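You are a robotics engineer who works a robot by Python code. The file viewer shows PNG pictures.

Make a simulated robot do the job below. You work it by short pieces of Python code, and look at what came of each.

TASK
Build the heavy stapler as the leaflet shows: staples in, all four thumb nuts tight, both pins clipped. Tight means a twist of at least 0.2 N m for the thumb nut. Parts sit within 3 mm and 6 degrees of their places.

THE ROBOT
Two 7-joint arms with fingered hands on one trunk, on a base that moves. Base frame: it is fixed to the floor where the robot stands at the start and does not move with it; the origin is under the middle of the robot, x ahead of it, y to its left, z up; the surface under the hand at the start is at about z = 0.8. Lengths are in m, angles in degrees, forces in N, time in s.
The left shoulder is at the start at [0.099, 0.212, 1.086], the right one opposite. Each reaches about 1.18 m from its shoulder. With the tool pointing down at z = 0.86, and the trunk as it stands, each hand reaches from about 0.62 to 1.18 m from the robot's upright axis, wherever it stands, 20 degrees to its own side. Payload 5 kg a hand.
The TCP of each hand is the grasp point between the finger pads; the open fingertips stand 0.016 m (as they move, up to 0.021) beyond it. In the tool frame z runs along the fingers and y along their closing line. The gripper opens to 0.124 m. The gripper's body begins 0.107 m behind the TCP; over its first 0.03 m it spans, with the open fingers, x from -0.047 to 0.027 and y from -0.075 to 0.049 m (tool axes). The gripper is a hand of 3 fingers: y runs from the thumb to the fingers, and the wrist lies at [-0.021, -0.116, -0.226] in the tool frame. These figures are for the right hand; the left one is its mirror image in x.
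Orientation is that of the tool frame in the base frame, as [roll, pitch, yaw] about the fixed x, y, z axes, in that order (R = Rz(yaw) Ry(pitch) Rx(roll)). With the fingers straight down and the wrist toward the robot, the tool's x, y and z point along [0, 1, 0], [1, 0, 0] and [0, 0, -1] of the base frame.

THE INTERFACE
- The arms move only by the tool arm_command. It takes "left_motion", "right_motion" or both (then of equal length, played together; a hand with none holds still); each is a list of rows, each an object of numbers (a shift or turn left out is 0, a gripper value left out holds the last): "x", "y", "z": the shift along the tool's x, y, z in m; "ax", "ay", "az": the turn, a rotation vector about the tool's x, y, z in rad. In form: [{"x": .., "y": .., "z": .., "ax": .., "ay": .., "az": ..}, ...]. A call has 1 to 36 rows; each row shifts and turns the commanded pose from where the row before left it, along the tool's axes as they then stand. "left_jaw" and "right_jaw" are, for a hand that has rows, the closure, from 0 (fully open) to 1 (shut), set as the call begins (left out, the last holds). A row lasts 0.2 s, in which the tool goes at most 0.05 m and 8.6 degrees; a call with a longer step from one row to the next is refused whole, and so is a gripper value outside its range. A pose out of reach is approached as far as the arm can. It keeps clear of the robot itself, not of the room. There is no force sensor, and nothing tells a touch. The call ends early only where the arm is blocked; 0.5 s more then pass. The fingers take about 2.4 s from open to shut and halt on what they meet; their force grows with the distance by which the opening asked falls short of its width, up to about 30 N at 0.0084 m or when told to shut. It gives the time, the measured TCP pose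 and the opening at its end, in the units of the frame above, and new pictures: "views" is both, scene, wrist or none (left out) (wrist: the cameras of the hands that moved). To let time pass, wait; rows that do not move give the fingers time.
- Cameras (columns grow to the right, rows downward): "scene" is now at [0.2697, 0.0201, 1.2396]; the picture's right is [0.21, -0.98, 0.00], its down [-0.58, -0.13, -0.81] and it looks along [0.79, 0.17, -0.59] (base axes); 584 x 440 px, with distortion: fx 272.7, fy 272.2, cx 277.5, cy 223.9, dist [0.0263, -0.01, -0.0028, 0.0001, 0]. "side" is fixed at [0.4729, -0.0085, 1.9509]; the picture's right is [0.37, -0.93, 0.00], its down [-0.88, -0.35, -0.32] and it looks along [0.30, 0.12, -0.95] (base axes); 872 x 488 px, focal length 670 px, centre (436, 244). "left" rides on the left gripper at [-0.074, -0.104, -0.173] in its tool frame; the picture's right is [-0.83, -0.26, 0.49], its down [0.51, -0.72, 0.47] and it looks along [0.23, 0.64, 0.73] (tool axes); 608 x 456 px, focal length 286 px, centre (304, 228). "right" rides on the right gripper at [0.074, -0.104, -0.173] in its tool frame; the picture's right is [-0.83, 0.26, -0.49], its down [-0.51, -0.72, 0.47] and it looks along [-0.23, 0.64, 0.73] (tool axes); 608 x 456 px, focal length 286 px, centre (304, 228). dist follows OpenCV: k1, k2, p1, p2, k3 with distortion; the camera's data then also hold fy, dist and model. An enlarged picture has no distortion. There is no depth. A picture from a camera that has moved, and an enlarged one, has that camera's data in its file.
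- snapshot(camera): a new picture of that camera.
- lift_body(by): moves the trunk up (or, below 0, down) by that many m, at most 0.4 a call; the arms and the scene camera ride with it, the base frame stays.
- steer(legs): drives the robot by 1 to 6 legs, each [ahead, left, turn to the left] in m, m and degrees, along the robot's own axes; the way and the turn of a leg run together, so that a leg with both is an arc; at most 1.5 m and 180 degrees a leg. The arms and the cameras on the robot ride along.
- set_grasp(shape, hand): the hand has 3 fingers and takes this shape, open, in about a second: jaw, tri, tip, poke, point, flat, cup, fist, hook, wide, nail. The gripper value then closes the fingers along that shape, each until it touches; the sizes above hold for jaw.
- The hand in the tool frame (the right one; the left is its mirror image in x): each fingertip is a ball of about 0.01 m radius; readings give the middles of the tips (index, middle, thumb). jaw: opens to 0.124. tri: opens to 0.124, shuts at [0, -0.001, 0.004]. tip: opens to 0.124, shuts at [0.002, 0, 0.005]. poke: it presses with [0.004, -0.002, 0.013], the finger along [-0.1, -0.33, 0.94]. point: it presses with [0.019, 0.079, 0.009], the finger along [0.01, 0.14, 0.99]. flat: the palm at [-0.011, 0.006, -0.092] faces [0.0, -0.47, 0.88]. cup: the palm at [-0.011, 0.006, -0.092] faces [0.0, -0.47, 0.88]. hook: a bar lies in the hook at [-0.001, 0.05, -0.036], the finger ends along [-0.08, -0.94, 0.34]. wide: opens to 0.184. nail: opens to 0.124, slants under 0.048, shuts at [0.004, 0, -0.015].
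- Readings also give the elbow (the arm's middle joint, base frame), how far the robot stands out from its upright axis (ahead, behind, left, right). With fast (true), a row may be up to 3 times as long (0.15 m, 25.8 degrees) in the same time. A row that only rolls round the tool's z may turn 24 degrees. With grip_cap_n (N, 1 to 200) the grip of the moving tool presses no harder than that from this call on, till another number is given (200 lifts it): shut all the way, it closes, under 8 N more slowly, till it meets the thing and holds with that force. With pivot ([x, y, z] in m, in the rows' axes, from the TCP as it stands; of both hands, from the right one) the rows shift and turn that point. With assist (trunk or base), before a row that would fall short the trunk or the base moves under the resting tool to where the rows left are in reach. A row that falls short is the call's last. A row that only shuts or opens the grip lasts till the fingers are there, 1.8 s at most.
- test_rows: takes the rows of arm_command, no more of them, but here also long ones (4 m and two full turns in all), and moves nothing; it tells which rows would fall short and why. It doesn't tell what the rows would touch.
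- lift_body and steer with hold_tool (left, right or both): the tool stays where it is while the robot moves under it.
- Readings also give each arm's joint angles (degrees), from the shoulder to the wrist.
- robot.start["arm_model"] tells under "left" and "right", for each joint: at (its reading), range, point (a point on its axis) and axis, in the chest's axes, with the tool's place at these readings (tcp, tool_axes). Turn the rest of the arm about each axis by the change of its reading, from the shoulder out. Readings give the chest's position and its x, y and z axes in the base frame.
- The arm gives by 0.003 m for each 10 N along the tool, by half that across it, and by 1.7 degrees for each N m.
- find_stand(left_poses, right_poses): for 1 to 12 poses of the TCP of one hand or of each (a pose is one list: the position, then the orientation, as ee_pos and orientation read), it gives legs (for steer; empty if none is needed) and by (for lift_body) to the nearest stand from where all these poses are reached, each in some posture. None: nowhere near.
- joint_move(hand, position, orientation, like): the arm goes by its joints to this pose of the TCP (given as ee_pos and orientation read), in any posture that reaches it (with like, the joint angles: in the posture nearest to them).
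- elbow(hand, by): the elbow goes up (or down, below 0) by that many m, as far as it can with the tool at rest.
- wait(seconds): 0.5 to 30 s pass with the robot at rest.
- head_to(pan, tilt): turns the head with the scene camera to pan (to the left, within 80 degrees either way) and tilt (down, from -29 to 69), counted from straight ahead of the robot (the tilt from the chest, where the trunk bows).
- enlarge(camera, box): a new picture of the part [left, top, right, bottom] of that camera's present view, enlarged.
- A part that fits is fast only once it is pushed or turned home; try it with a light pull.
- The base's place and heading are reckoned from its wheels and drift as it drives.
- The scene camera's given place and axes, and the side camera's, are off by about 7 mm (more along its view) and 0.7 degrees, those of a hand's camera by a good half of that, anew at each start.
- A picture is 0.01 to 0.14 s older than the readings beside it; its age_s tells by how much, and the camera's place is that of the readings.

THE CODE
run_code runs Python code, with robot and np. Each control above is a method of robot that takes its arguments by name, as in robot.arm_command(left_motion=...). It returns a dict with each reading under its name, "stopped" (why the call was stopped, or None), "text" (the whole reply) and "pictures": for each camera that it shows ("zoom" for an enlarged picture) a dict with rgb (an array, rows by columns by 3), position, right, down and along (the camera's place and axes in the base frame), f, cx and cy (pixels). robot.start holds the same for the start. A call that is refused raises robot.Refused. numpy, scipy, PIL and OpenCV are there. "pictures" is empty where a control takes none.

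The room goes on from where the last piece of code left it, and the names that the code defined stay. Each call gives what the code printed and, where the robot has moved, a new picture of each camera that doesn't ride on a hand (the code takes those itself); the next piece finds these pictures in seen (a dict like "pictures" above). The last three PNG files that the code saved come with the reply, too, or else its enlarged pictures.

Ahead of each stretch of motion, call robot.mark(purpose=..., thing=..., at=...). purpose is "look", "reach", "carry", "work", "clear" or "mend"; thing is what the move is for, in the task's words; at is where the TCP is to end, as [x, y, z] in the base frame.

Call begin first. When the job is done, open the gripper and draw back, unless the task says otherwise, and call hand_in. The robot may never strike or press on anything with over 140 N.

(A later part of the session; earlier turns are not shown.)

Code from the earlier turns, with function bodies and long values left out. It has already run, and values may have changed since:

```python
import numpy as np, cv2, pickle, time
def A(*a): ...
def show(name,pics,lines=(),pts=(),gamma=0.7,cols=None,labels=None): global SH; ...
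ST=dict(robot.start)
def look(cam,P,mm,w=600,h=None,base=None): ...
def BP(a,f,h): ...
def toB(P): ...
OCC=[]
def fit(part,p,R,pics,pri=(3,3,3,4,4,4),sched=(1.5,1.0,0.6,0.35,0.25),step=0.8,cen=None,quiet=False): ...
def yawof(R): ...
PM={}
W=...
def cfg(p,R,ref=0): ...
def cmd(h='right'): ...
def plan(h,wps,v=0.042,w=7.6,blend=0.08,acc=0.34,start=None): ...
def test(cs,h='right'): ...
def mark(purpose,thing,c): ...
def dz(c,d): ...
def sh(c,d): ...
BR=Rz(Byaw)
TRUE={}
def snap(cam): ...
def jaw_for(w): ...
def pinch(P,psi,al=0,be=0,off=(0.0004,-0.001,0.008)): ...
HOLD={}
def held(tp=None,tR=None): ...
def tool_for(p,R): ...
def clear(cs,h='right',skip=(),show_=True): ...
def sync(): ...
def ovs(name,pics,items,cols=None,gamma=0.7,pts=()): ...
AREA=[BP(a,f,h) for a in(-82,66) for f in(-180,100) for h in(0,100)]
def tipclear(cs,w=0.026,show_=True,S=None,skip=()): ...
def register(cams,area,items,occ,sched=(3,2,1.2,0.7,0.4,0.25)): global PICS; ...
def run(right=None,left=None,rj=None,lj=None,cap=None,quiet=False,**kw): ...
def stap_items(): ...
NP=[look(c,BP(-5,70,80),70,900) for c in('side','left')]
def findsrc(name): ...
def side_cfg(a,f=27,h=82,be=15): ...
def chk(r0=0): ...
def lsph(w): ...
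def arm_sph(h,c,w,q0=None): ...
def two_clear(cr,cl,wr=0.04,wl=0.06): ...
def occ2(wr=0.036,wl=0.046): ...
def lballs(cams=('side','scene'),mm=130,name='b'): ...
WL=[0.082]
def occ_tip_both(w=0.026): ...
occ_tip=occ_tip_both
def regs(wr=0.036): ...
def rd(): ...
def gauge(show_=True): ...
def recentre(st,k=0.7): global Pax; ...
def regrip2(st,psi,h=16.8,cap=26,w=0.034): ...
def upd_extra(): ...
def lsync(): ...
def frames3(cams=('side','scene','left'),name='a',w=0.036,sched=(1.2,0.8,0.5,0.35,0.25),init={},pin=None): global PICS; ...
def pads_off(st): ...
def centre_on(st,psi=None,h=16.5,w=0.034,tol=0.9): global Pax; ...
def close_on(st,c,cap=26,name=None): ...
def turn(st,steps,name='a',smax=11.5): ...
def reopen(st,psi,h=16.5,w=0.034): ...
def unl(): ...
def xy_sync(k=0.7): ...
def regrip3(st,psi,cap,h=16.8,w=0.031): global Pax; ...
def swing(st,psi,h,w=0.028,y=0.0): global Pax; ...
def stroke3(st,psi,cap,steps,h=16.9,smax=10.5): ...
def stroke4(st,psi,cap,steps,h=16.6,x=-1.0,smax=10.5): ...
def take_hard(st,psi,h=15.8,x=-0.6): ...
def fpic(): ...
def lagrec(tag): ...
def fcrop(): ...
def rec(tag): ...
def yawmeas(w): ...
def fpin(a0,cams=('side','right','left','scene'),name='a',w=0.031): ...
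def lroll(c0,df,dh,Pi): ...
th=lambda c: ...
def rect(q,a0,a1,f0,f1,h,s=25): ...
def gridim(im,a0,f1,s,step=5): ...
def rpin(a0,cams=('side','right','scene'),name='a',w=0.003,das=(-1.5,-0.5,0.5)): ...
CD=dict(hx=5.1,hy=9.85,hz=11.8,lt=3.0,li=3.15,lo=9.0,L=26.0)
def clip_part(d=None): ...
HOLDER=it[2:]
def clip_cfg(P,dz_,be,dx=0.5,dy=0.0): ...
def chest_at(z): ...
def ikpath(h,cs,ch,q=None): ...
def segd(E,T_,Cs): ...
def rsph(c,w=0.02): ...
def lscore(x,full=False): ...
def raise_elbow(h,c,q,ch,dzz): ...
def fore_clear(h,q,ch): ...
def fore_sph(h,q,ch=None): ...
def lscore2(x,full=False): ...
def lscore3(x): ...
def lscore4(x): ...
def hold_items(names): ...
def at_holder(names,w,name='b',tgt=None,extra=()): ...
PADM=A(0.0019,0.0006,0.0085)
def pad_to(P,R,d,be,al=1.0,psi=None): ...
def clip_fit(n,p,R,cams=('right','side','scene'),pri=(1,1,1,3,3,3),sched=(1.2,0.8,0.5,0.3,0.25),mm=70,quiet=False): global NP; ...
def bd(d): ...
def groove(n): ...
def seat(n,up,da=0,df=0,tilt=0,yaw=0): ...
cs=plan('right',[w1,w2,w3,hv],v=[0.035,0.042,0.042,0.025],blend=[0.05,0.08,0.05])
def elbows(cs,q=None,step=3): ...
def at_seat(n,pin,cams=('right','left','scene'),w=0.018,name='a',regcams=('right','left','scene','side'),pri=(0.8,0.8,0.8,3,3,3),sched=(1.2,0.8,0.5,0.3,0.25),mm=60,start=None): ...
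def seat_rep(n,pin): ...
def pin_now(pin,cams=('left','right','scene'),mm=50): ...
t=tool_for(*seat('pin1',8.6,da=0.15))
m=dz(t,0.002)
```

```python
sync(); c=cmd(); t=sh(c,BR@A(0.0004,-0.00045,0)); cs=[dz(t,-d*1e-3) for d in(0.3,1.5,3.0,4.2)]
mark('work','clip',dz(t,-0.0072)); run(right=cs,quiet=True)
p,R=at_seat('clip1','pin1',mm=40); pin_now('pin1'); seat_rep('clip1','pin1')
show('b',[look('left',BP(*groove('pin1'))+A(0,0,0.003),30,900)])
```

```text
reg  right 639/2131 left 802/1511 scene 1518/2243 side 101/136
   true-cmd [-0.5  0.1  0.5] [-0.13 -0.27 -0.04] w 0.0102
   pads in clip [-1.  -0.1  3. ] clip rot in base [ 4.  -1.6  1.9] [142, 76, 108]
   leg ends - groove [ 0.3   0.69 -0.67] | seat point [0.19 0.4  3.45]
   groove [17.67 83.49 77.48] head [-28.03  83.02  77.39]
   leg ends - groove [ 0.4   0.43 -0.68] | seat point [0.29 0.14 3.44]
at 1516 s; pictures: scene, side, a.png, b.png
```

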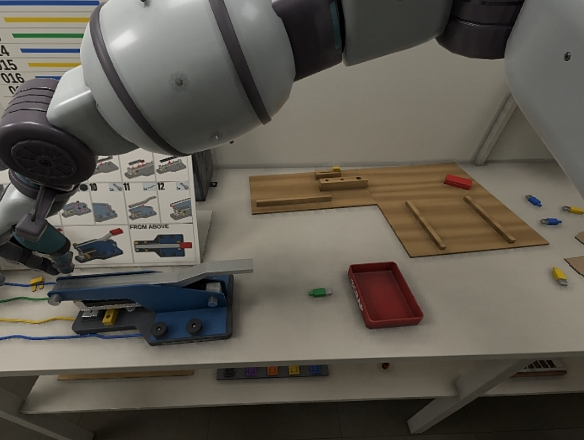

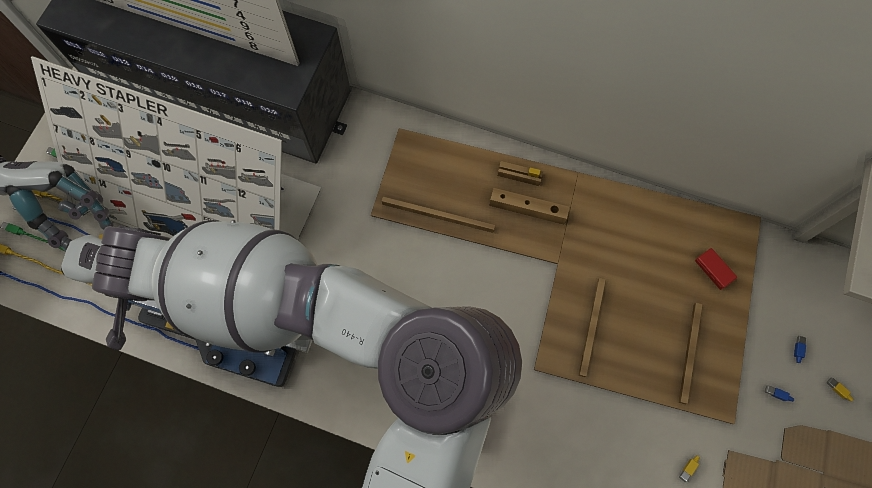

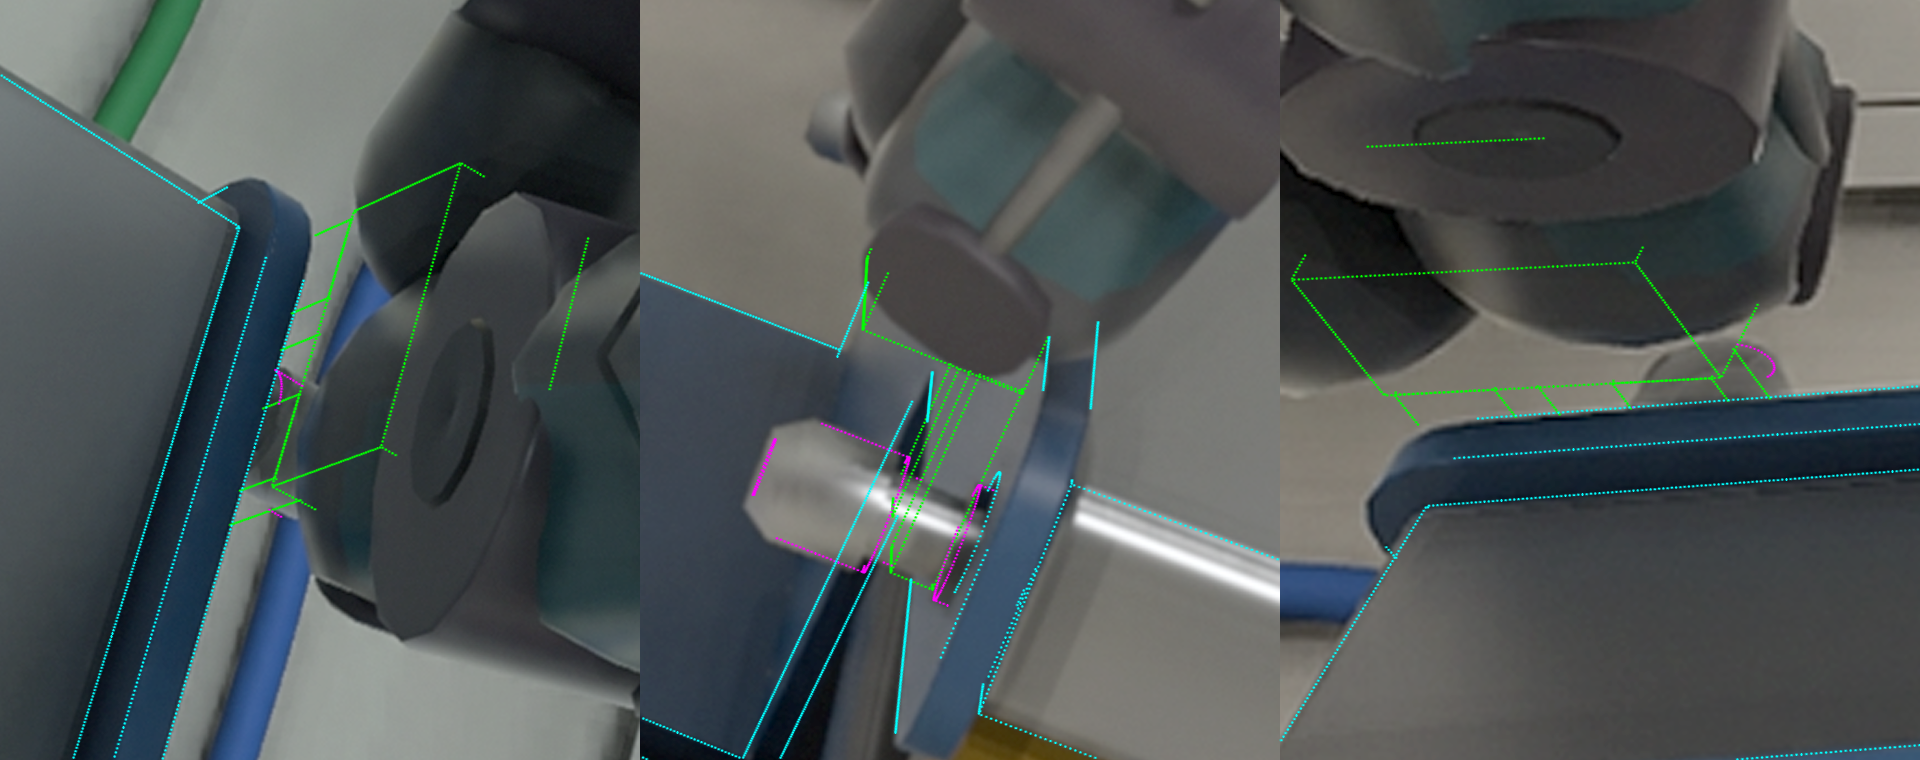

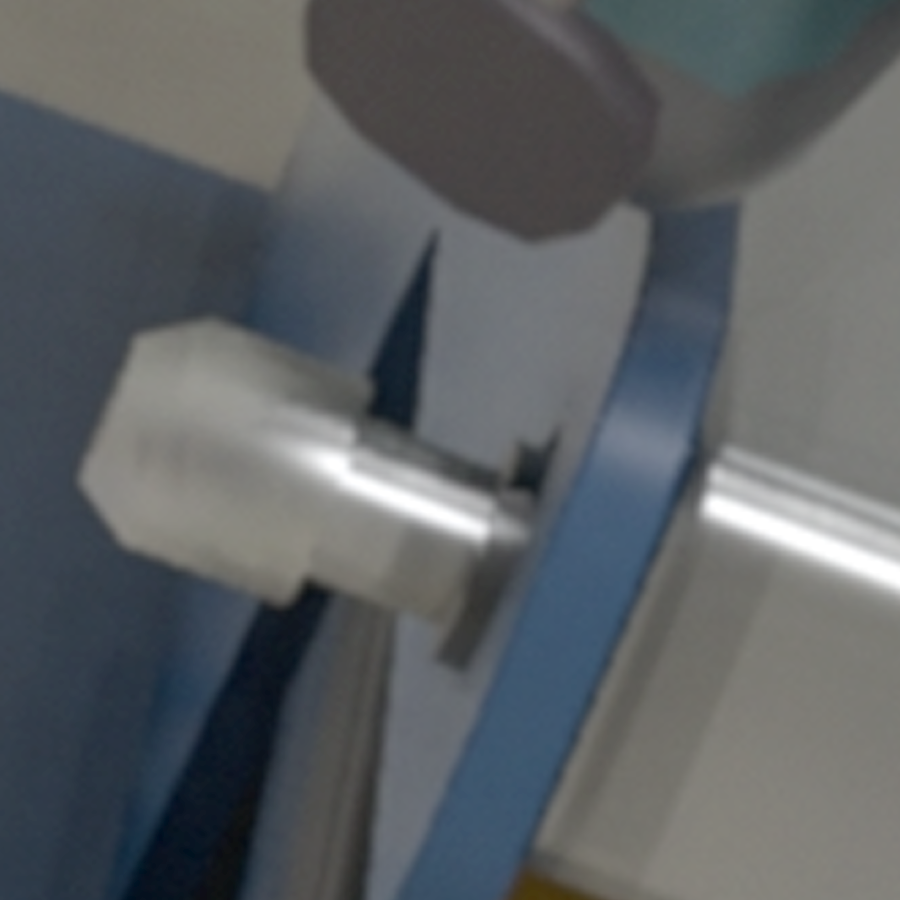

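```python
HOLD.clear(); b=snap('scene'); P=b.atz(np.array([37.,284.]),0.80) if hasattr(b,'atz') else None; print(P,toB(P))
show('a',[look('scene',P,120,900),look('left',P,120,900)])
show('b',[look('right',P,120,900),look('side',P,120,900)])
show('c',[snap('left'),snap('right')])
```

```text
[0.6198 0.6908 0.8   ] [ 83.2398 219.5337 -10.8   ]
at 1516 s; pictures: a.png, b.png, c.png
```

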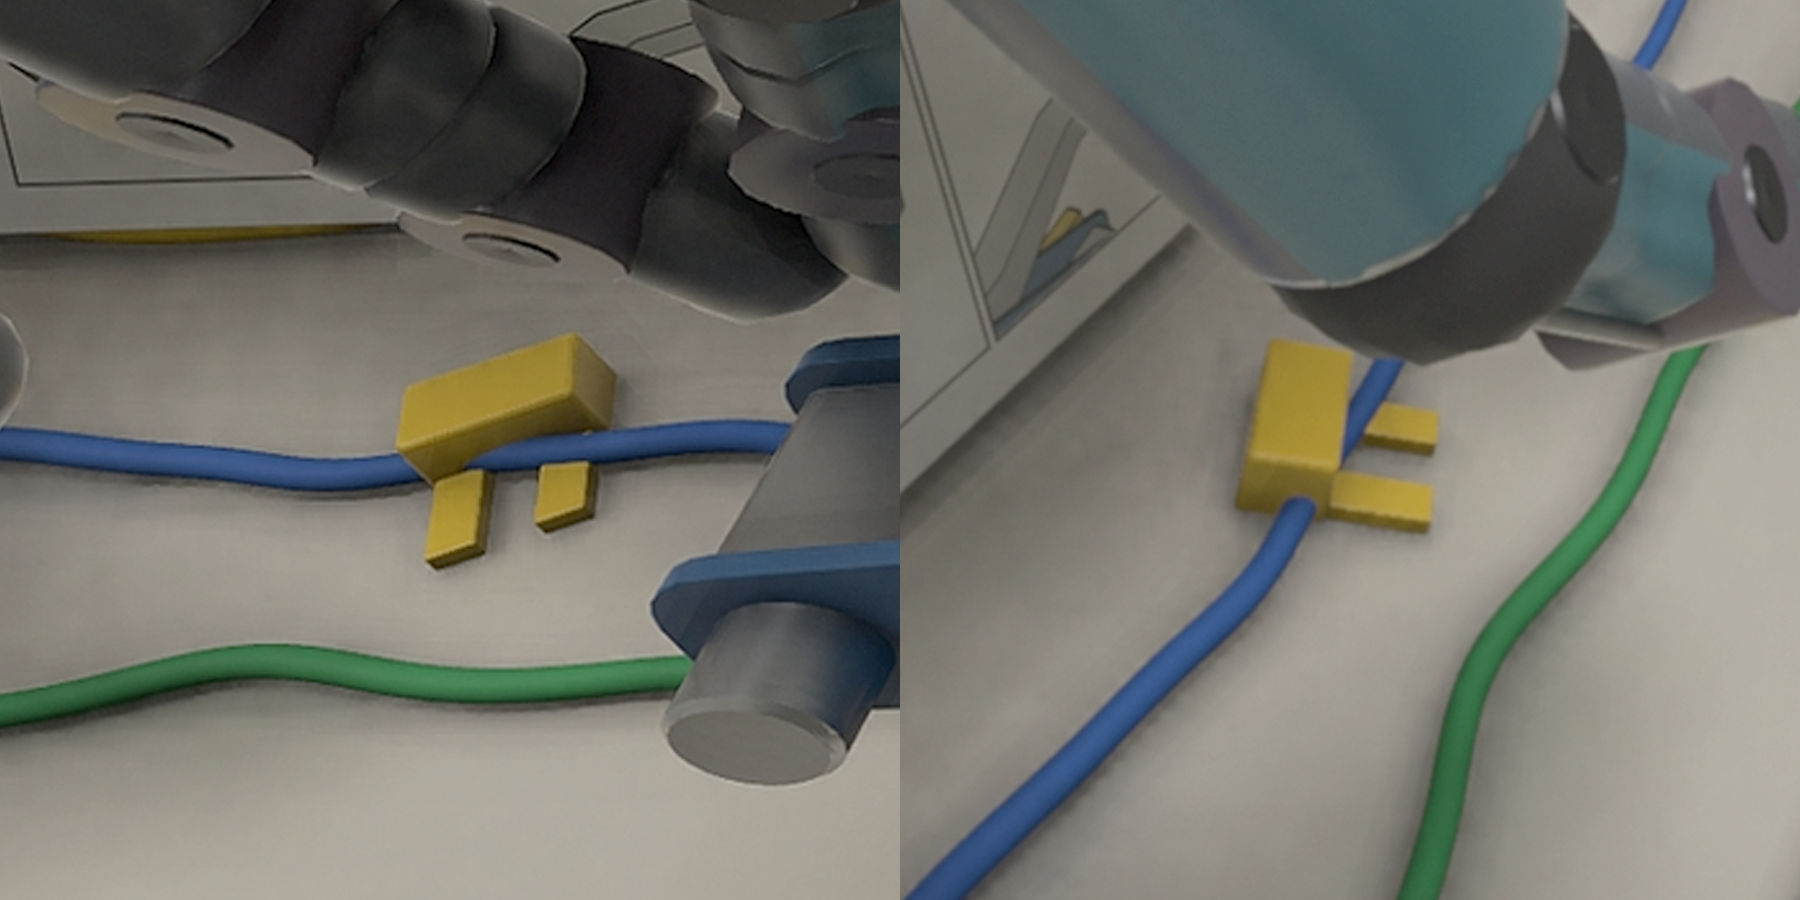

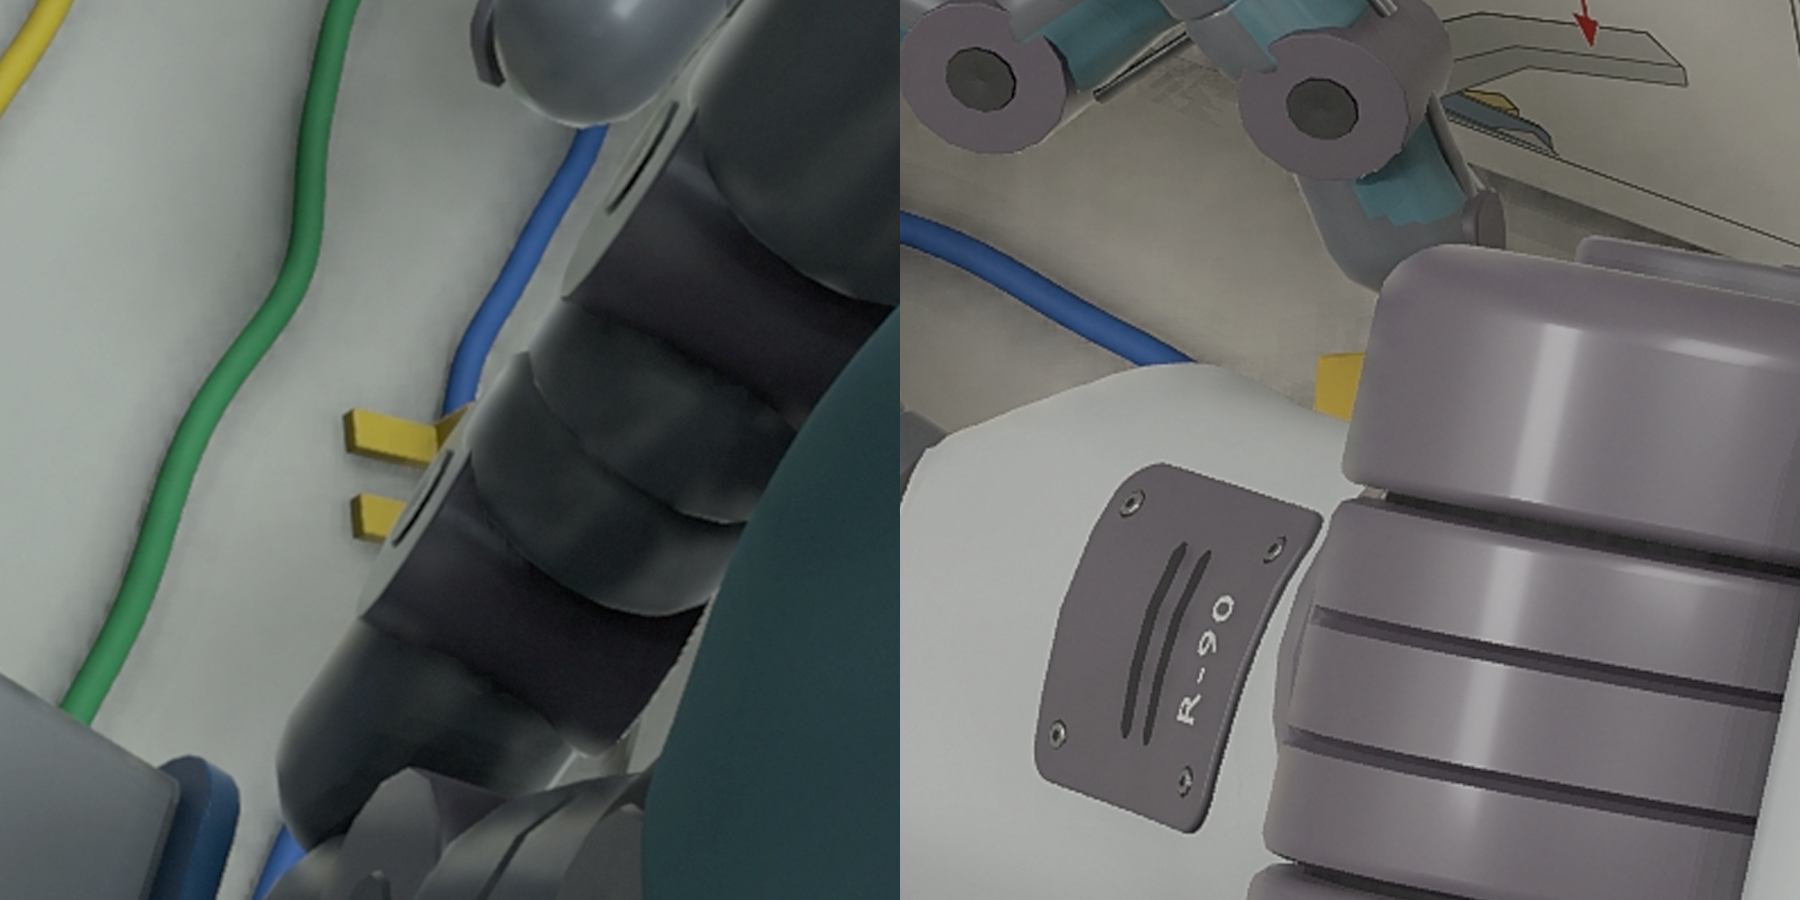

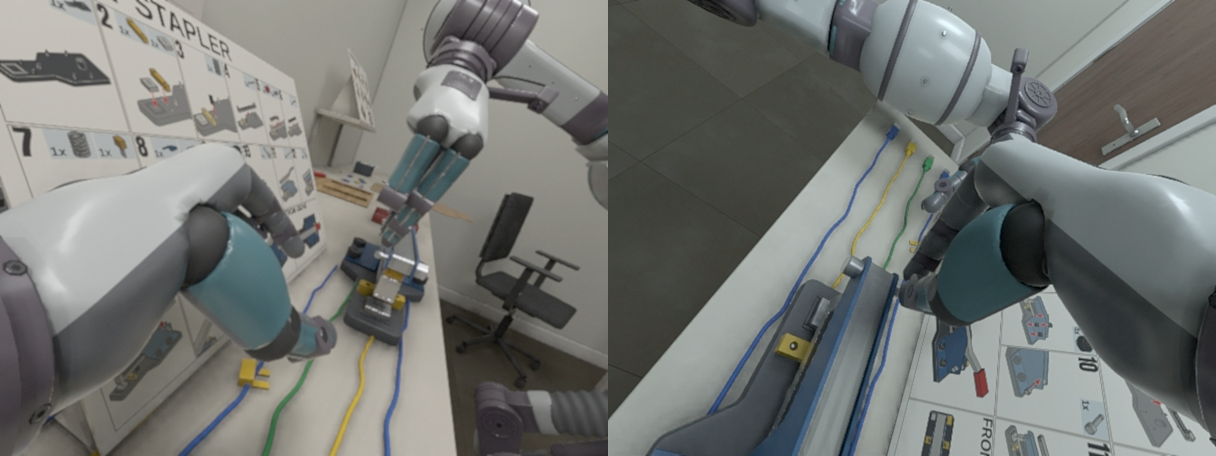

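```python
P2,R2=W['clip2']; print('rails in clip frame',[np.round((HOLDER[0][1]+HOLDER[0][2]@A(x,-63,20.7)*1e-3-P2)@R2*1e3,1) for x in(-10.8,-5,-0.85,10.8)])
PS2=yawof(R2); hv=pad_to(P2,R2,(-1,0,20),0,al=2,psi=PS2); g2=pad_to(P2,R2,(0,0,-2),0,al=2,psi=PS2)
c_=cmd(); u=sh(c_,BR@A(0.003,-0.004,0.035)); w1=A(0.63,0.33,0.995,82,1,-4); w2=A(0.86,0.09,0.96,30,2,0); pre=sh(hv,A(-0.012,0.004,0.05))
cs=plan('right',[u,w1,w2,pre,hv],v=[0.015,0.042,0.042,0.042,0.018],blend=[0.015,0.08,0.08,0.03])
qe=elbows(cs,step=5); bb=tipclear(cs[1:]+[g2],0.017,show_=False); print({k:v for k,v in bb.items() if v[0]<40},len(cs),two_clear(cs,[cmd('left')],0.02,0.056)); clear(cs[1:]+[g2]); print(test(cs+[g2])['text'][:100])
```

```text
rails in clip frame [array([-11.9,   1.1, -11.9]), array([ -6.1,   1.1, -11.9]), array([ -2. ,   1.1, -11.9]), array([  9.7,   1. , -11.9])]
0 [0.57 0.55 0.93] elb [0.57 0.   1.29] [ 147    2 -106  104   94  -33    9] {'table': 0.315, 'tray': 0.353, 'leaflet': 0.216, 'lever': 0.193}
5 [0.6  0.44 0.98] elb [ 0.56 -0.11  1.31] [ 149   16 -105  111  100  -37    6] {'table': 0.361, 'tray': 0.344, 'leaflet': 0.226, 'lever': 0.239}
10 [0.7  0.26 0.99] elb [ 0.5  -0.26  1.3 ] [ 152   35 -111  114  100  -39   10] {'table': 0.365, 'tray': 0.324, 'leaflet': 0.267, 'lever': 0.27}
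15 [0.84 0.12 0.96] elb [ 0.47 -0.3   1.28] [ 153   41 -120  103   89  -40   30] {'table': 0.344, 'tray': 0.303, 'leaflet': 0.324, 'lever': 0.333}
20 [1.   0.02 0.91] elb [ 0.52 -0.25  1.25] [ 146   34 -124   80   85  -41   44] {'table': 0.295, 'tray': 0.275, 'leaflet': 0.356, 'lever': 0.379}
24 [1.02 0.01 0.86] elb [ 0.54 -0.24  1.22] [ 141   32 -125   74   84  -38   45] {'table': 0.243, 'tray': 0.24, 'leaflet': 0.359, 'lever': 0.364}
{'plates': (26.5, 'th tip', 0), 'pinholder': (17.5, 'th ip', 24), 'clips': (-1.2, 'ix tip', 24), 'wall': (13.0, 'mi mcp', 24), 'pin1': (30.6, 'ix tip', 0), 'lever': (30.6, 'th tip', 0)} 25 (0.075, 'ix dip', 'ix tip', 0)
   clear {'wall': (0.004, 'hand6', 24), 'table': (0.068, 'hand7', 24), 'magazine': (0.046, 'tip', 0), 'frameFseat': (0.025, 'tip', 0), 'lever': (0.011, 'tip', 0), 'frameNseat': (0.038, 'tip', 0)} q [ 140   31 -126   74   82  -36   47] ikerr 0.0
26 rows: every row is in reach
right fingertips at the last pose, as now bent (base frame): [[1.023, 0.006, 0.841], [1.01, -0.011, 0.904], [1.007, 0.001, 0.842]]
every row is in reach
right fingertips at the last pose, as now bent (base frame): [[1.023, 0.006, 0
at 1516 s; pictures: scene, side
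```

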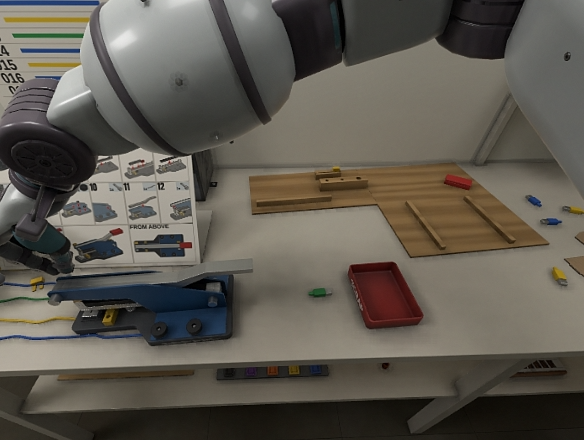

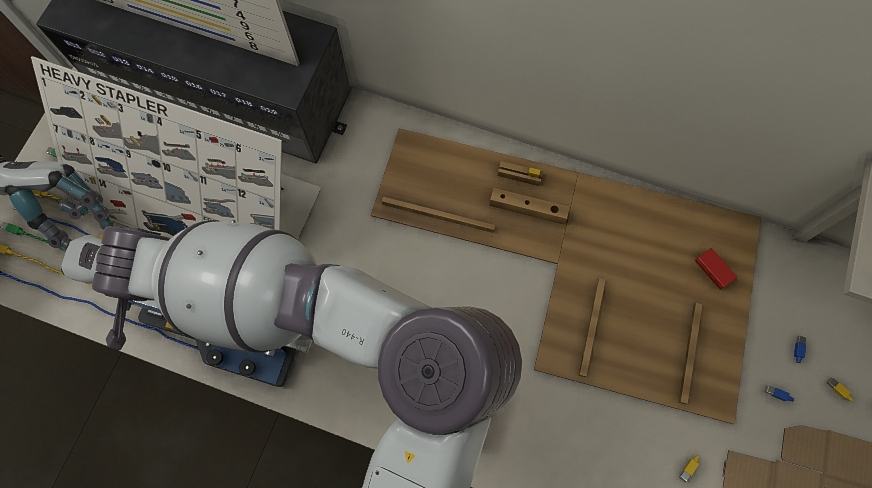

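```python
hv=pad_to(P2,R2,(-4,1,20),0,al=2,psi=PS2); pre=sh(hv,A(-0.012,0.004,0.05))
cs=plan('right',[u,w1,w2,pre,hv],v=[0.015,0.042,0.042,0.042,0.018],blend=[0.015,0.08,0.08,0.03])
mark('reach','clip',g2); run(right=cs,rj=jaw_for(0.017),cap=10)
at_holder(['clip2'],0.017); tp,tR=TRUE['right']; print(np.round((tp+tR@PADM-P2)@R2*1e3,1))
```

```text
right at [1.0133 0.0003 0.8619] [ 6.   1.7 -0.7] err mm/deg [-6.  -7.6  1.1 -0.7 -0.3 -0.7] w 0.0150 q [ 138   33 -120   76   79  -41   47] elb [ 0.53 -0.25  1.21] t 1521.6
   reg  right 606/730 scene 535/740
   pads-clip top [-9.4 -6.  24.9] ang [ 6.03  1.75 -0.87] true-cmd [-4.3 -6.1  4.9 -0.7 -0.2 -0.9] w 0.015 [[1.2, 17.5, 5.1], [-13.4, -5.4, -57.5], [0.1, -19.4, 4.5]]
[-9.  -4.7 24.9]
at 1522 s; pictures: scene, side, b.png
```

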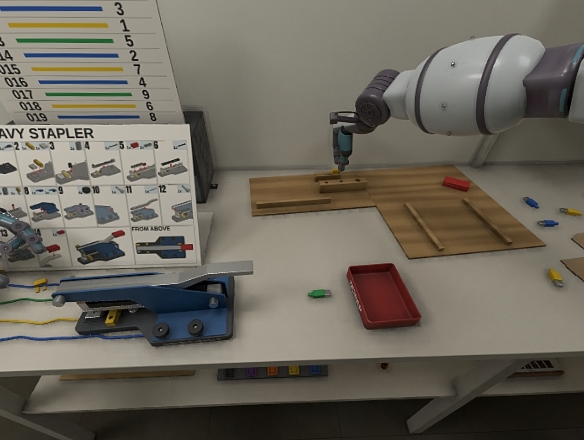

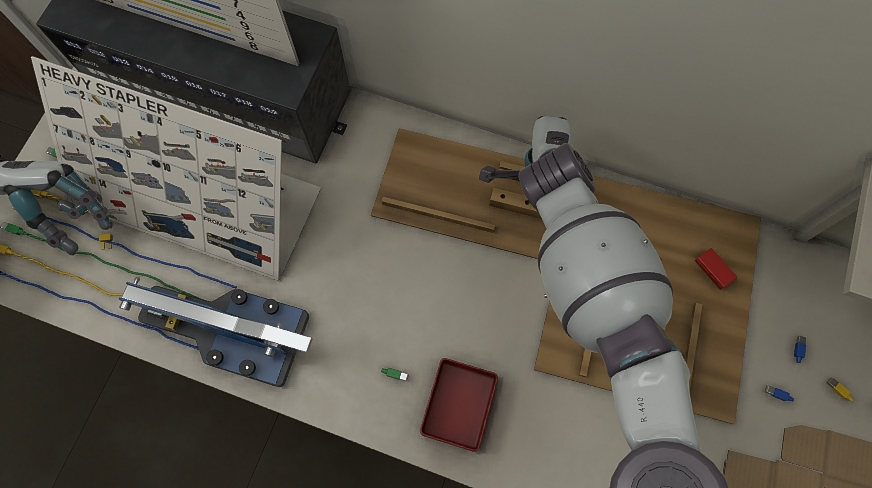

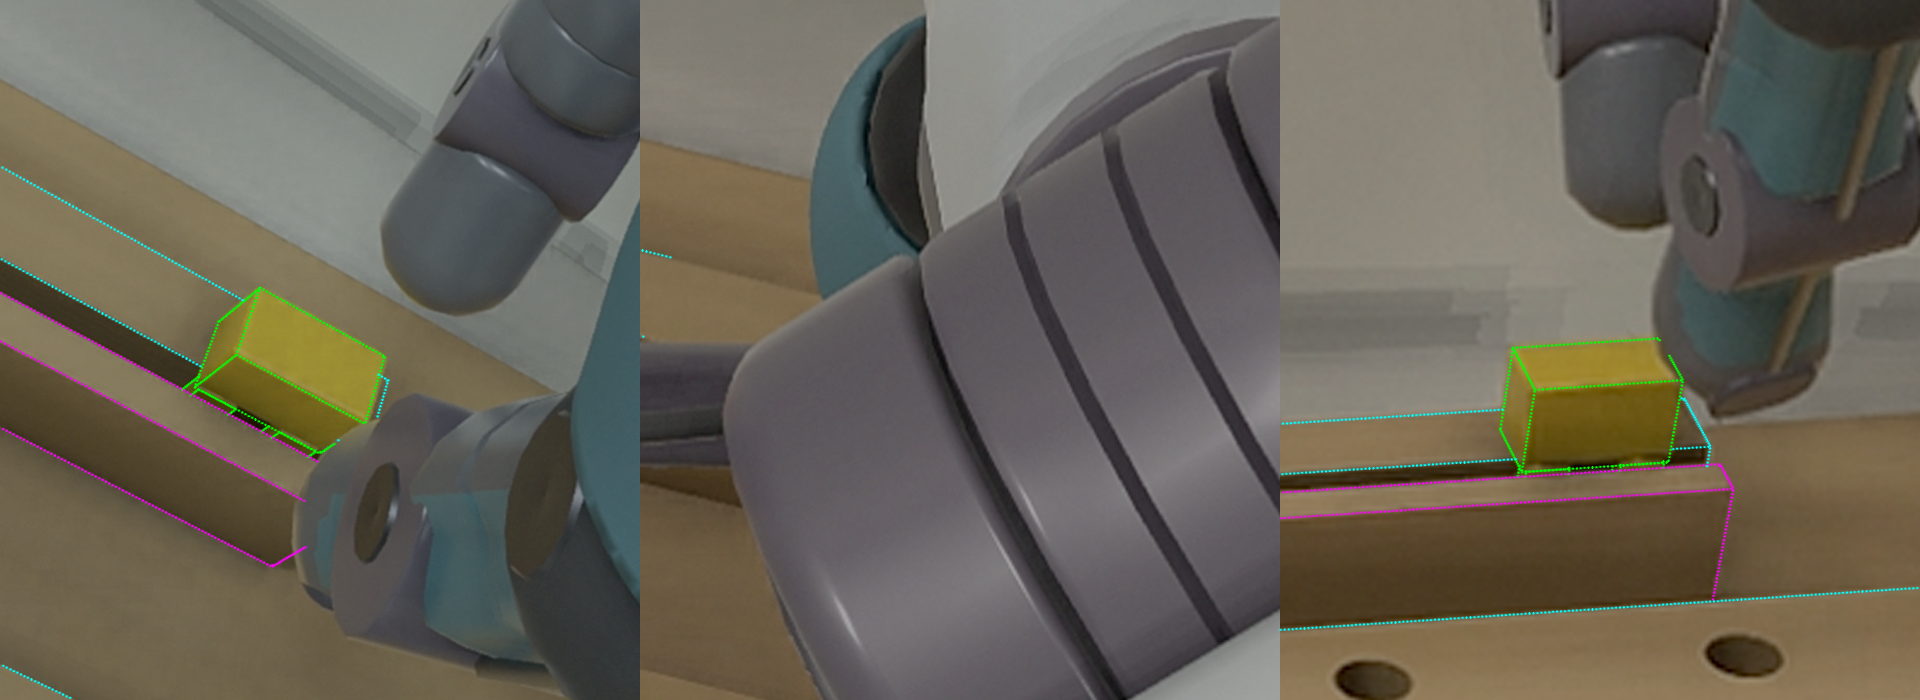

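```python
sync(); m=pad_to(P2,R2,(0,0,17),0,al=2,psi=PS2); t=pad_to(P2,R2,(0,0,6),0,al=2,psi=PS2)
run(right=plan('right',[m,t],v=[0.008,0.006],blend=[0.004]),quiet=True)
at_holder(['clip2'],0.017); tp,tR=TRUE['right']; print(np.round((tp+tR@PADM-P2)@R2*1e3,1))
```

```text
reg  right 592/720 scene 520/697
   pads-clip top [ 0.3 -1.2  4.8] ang [ 6.79  1.88 -0.21] true-cmd [ 0.7  0.2 -1.2  0.1 -0.1 -0.2] w 0.015 [[1.2, 17.5, 5.1], [-13.4, -5.4, -57.5], [0.1, -19.4, 4.5]]
[0.7 0.1 4.8]
at 1523 s; pictures: scene, side, b.png
```

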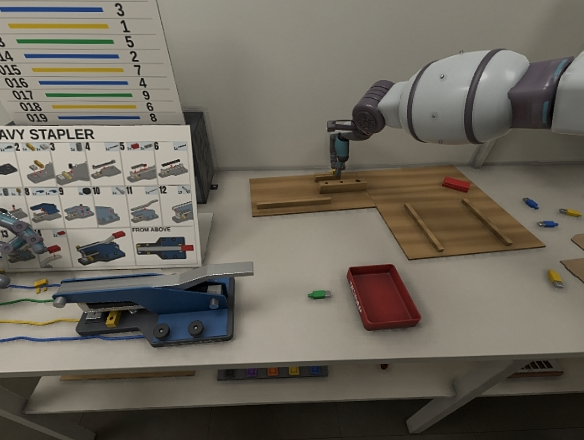

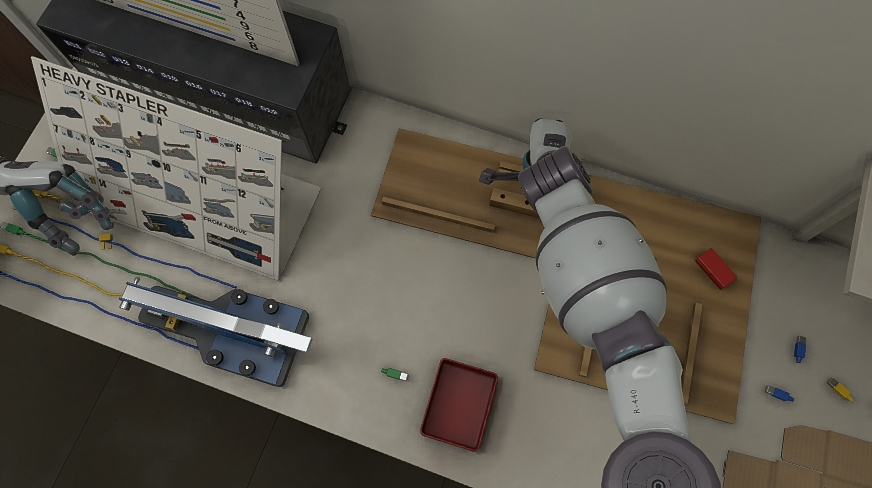

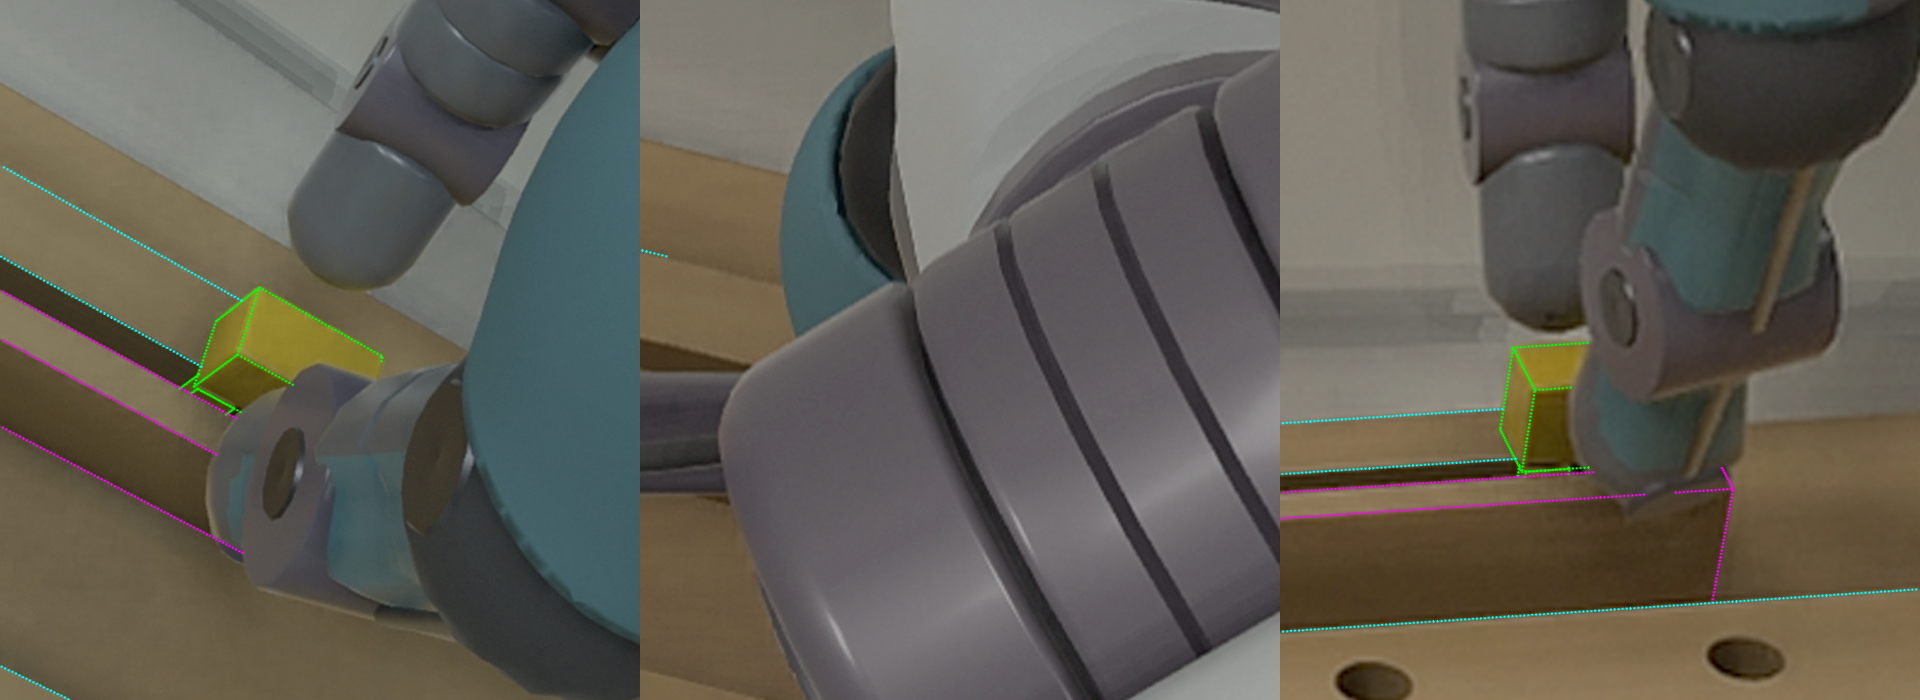

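```python
sync(); t=pad_to(P2,R2,(-0.2,0,-2.5),0,al=2,psi=PS2)
run(right=plan('right',[t],v=0.004)+[t],quiet=True)
at_holder(['clip2'],0.017,name=None); tp,tR=TRUE['right']; e=(tp+tR@PADM-P2)@R2*1e3; print(np.round(e,1))
if abs(e[0])<1.5 and abs(e[1])<2 and e[2]<-1.2:
    c=sh(cmd(),R2@A(-0.2-e[0],-e[1]*0.5,min(0,-2.4-e[2]))*1e-3)
    run(right=[c]*4,rj=1.0,cap=7.5,quiet=True)
    at_holder([],0.009,name=None,tgt=(P2,R2)); p,R=clip_fit('clip2',P2,R2,cams=('right','scene'),pri=(0.6,1,0.5,2,2,2)); ovs('c',NP,[(PM['clip'],p,R)]+list(HOLDER),cols=2)
```

```text
reg  right 584/716 scene 491/669
   pads-clip top [-1.3 -1.  -2.3] ang [6.74 1.96 0.19] true-cmd [-0.7  0.2  0.2  0.1 -0.   0.2] w 0.015 [[1.2, 17.5, 5.1], [-13.4, -5.4, -57.5], [0.1, -19.4, 4.5]]
[-0.9  0.3 -2.3]
   reg  right 547/660 scene 471/637
   pads-clip top [-0.8 -0.8 -1.5] ang [6.69 1.96 0.12] true-cmd [-1.   0.5  1.2  0.  -0.   0.1] w 0.0058 [[4.2, 12.1, 4.7], [-13.2, -4.1, -67.9], [-0.2, -14.1, 4.3]]
  fit d(mm,deg) [ 0.19  0.05  0.5  -0.18 -1.59  2.29] n 451 inl 0.63 sd [0.19 0.08 0.2  0.38 0.49 0.56]
   pads in clip [-0.5  0.5 -1.9] clip rot in base [-0.3 -1.6  4. ] [121, 90]
at 1526 s; pictures: scene, side, c.png
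```

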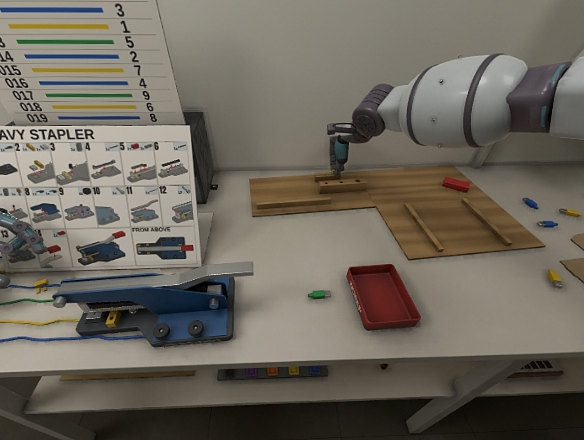

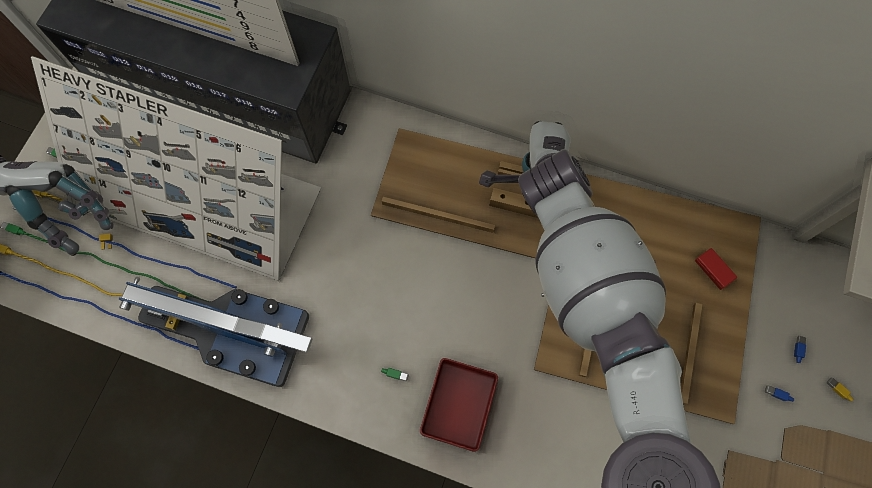

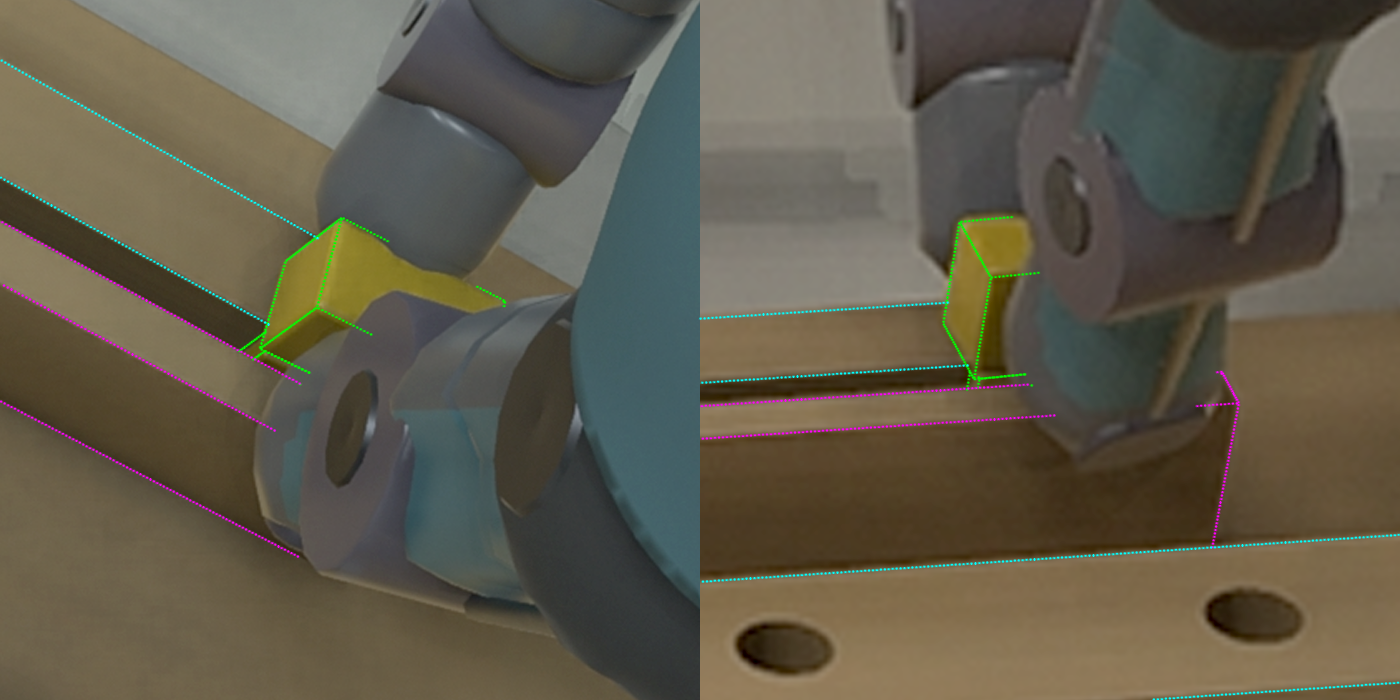

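```python
c=cmd(); cs=[dz(c,d*1e-3) for d in(1.5,4,8,13,19,25,30,33)]
mark('carry','clip',pinch(BP(22,83,98),5,2,0)); run(right=cs,quiet=True)
at_holder([],0.009,name=None,tgt=(P2,R2)); p,R=held()
p,R=clip_fit('clip2',p,R,cams=('right','scene'),sched=(2,1.2,0.8,0.5,0.3,0.25),pri=(1,1,1,5,5,5)); ovs('a',NP+[look('left',p,60,700)],[(PM['clip'],p,R)],cols=3)
```

```text
reg  right 216/725 scene 517/697
   pads-clip top [ 3.5 -1.2 26.6] ang [6.78 2.05 0.53] true-cmd [ 3.4  0.6 -3.8  0.1  0.   0.5] w 0.0066 [[4.2, 12.1, 4.7], [-13.3, -2.3, -70.8], [0.8, -14.0, 3.4]]
  fit d(mm,deg) [ 0.67 -0.1  -0.33  1.51  4.08  5.75] n 394 inl 0.69 sd [0.24 0.1  0.23 0.37 0.49 0.67]
   pads in clip [-1.3  0.9 -1.7] clip rot in base [2.1 2.2 9.8] [160, 44]
at 1528 s; pictures: scene, side
```

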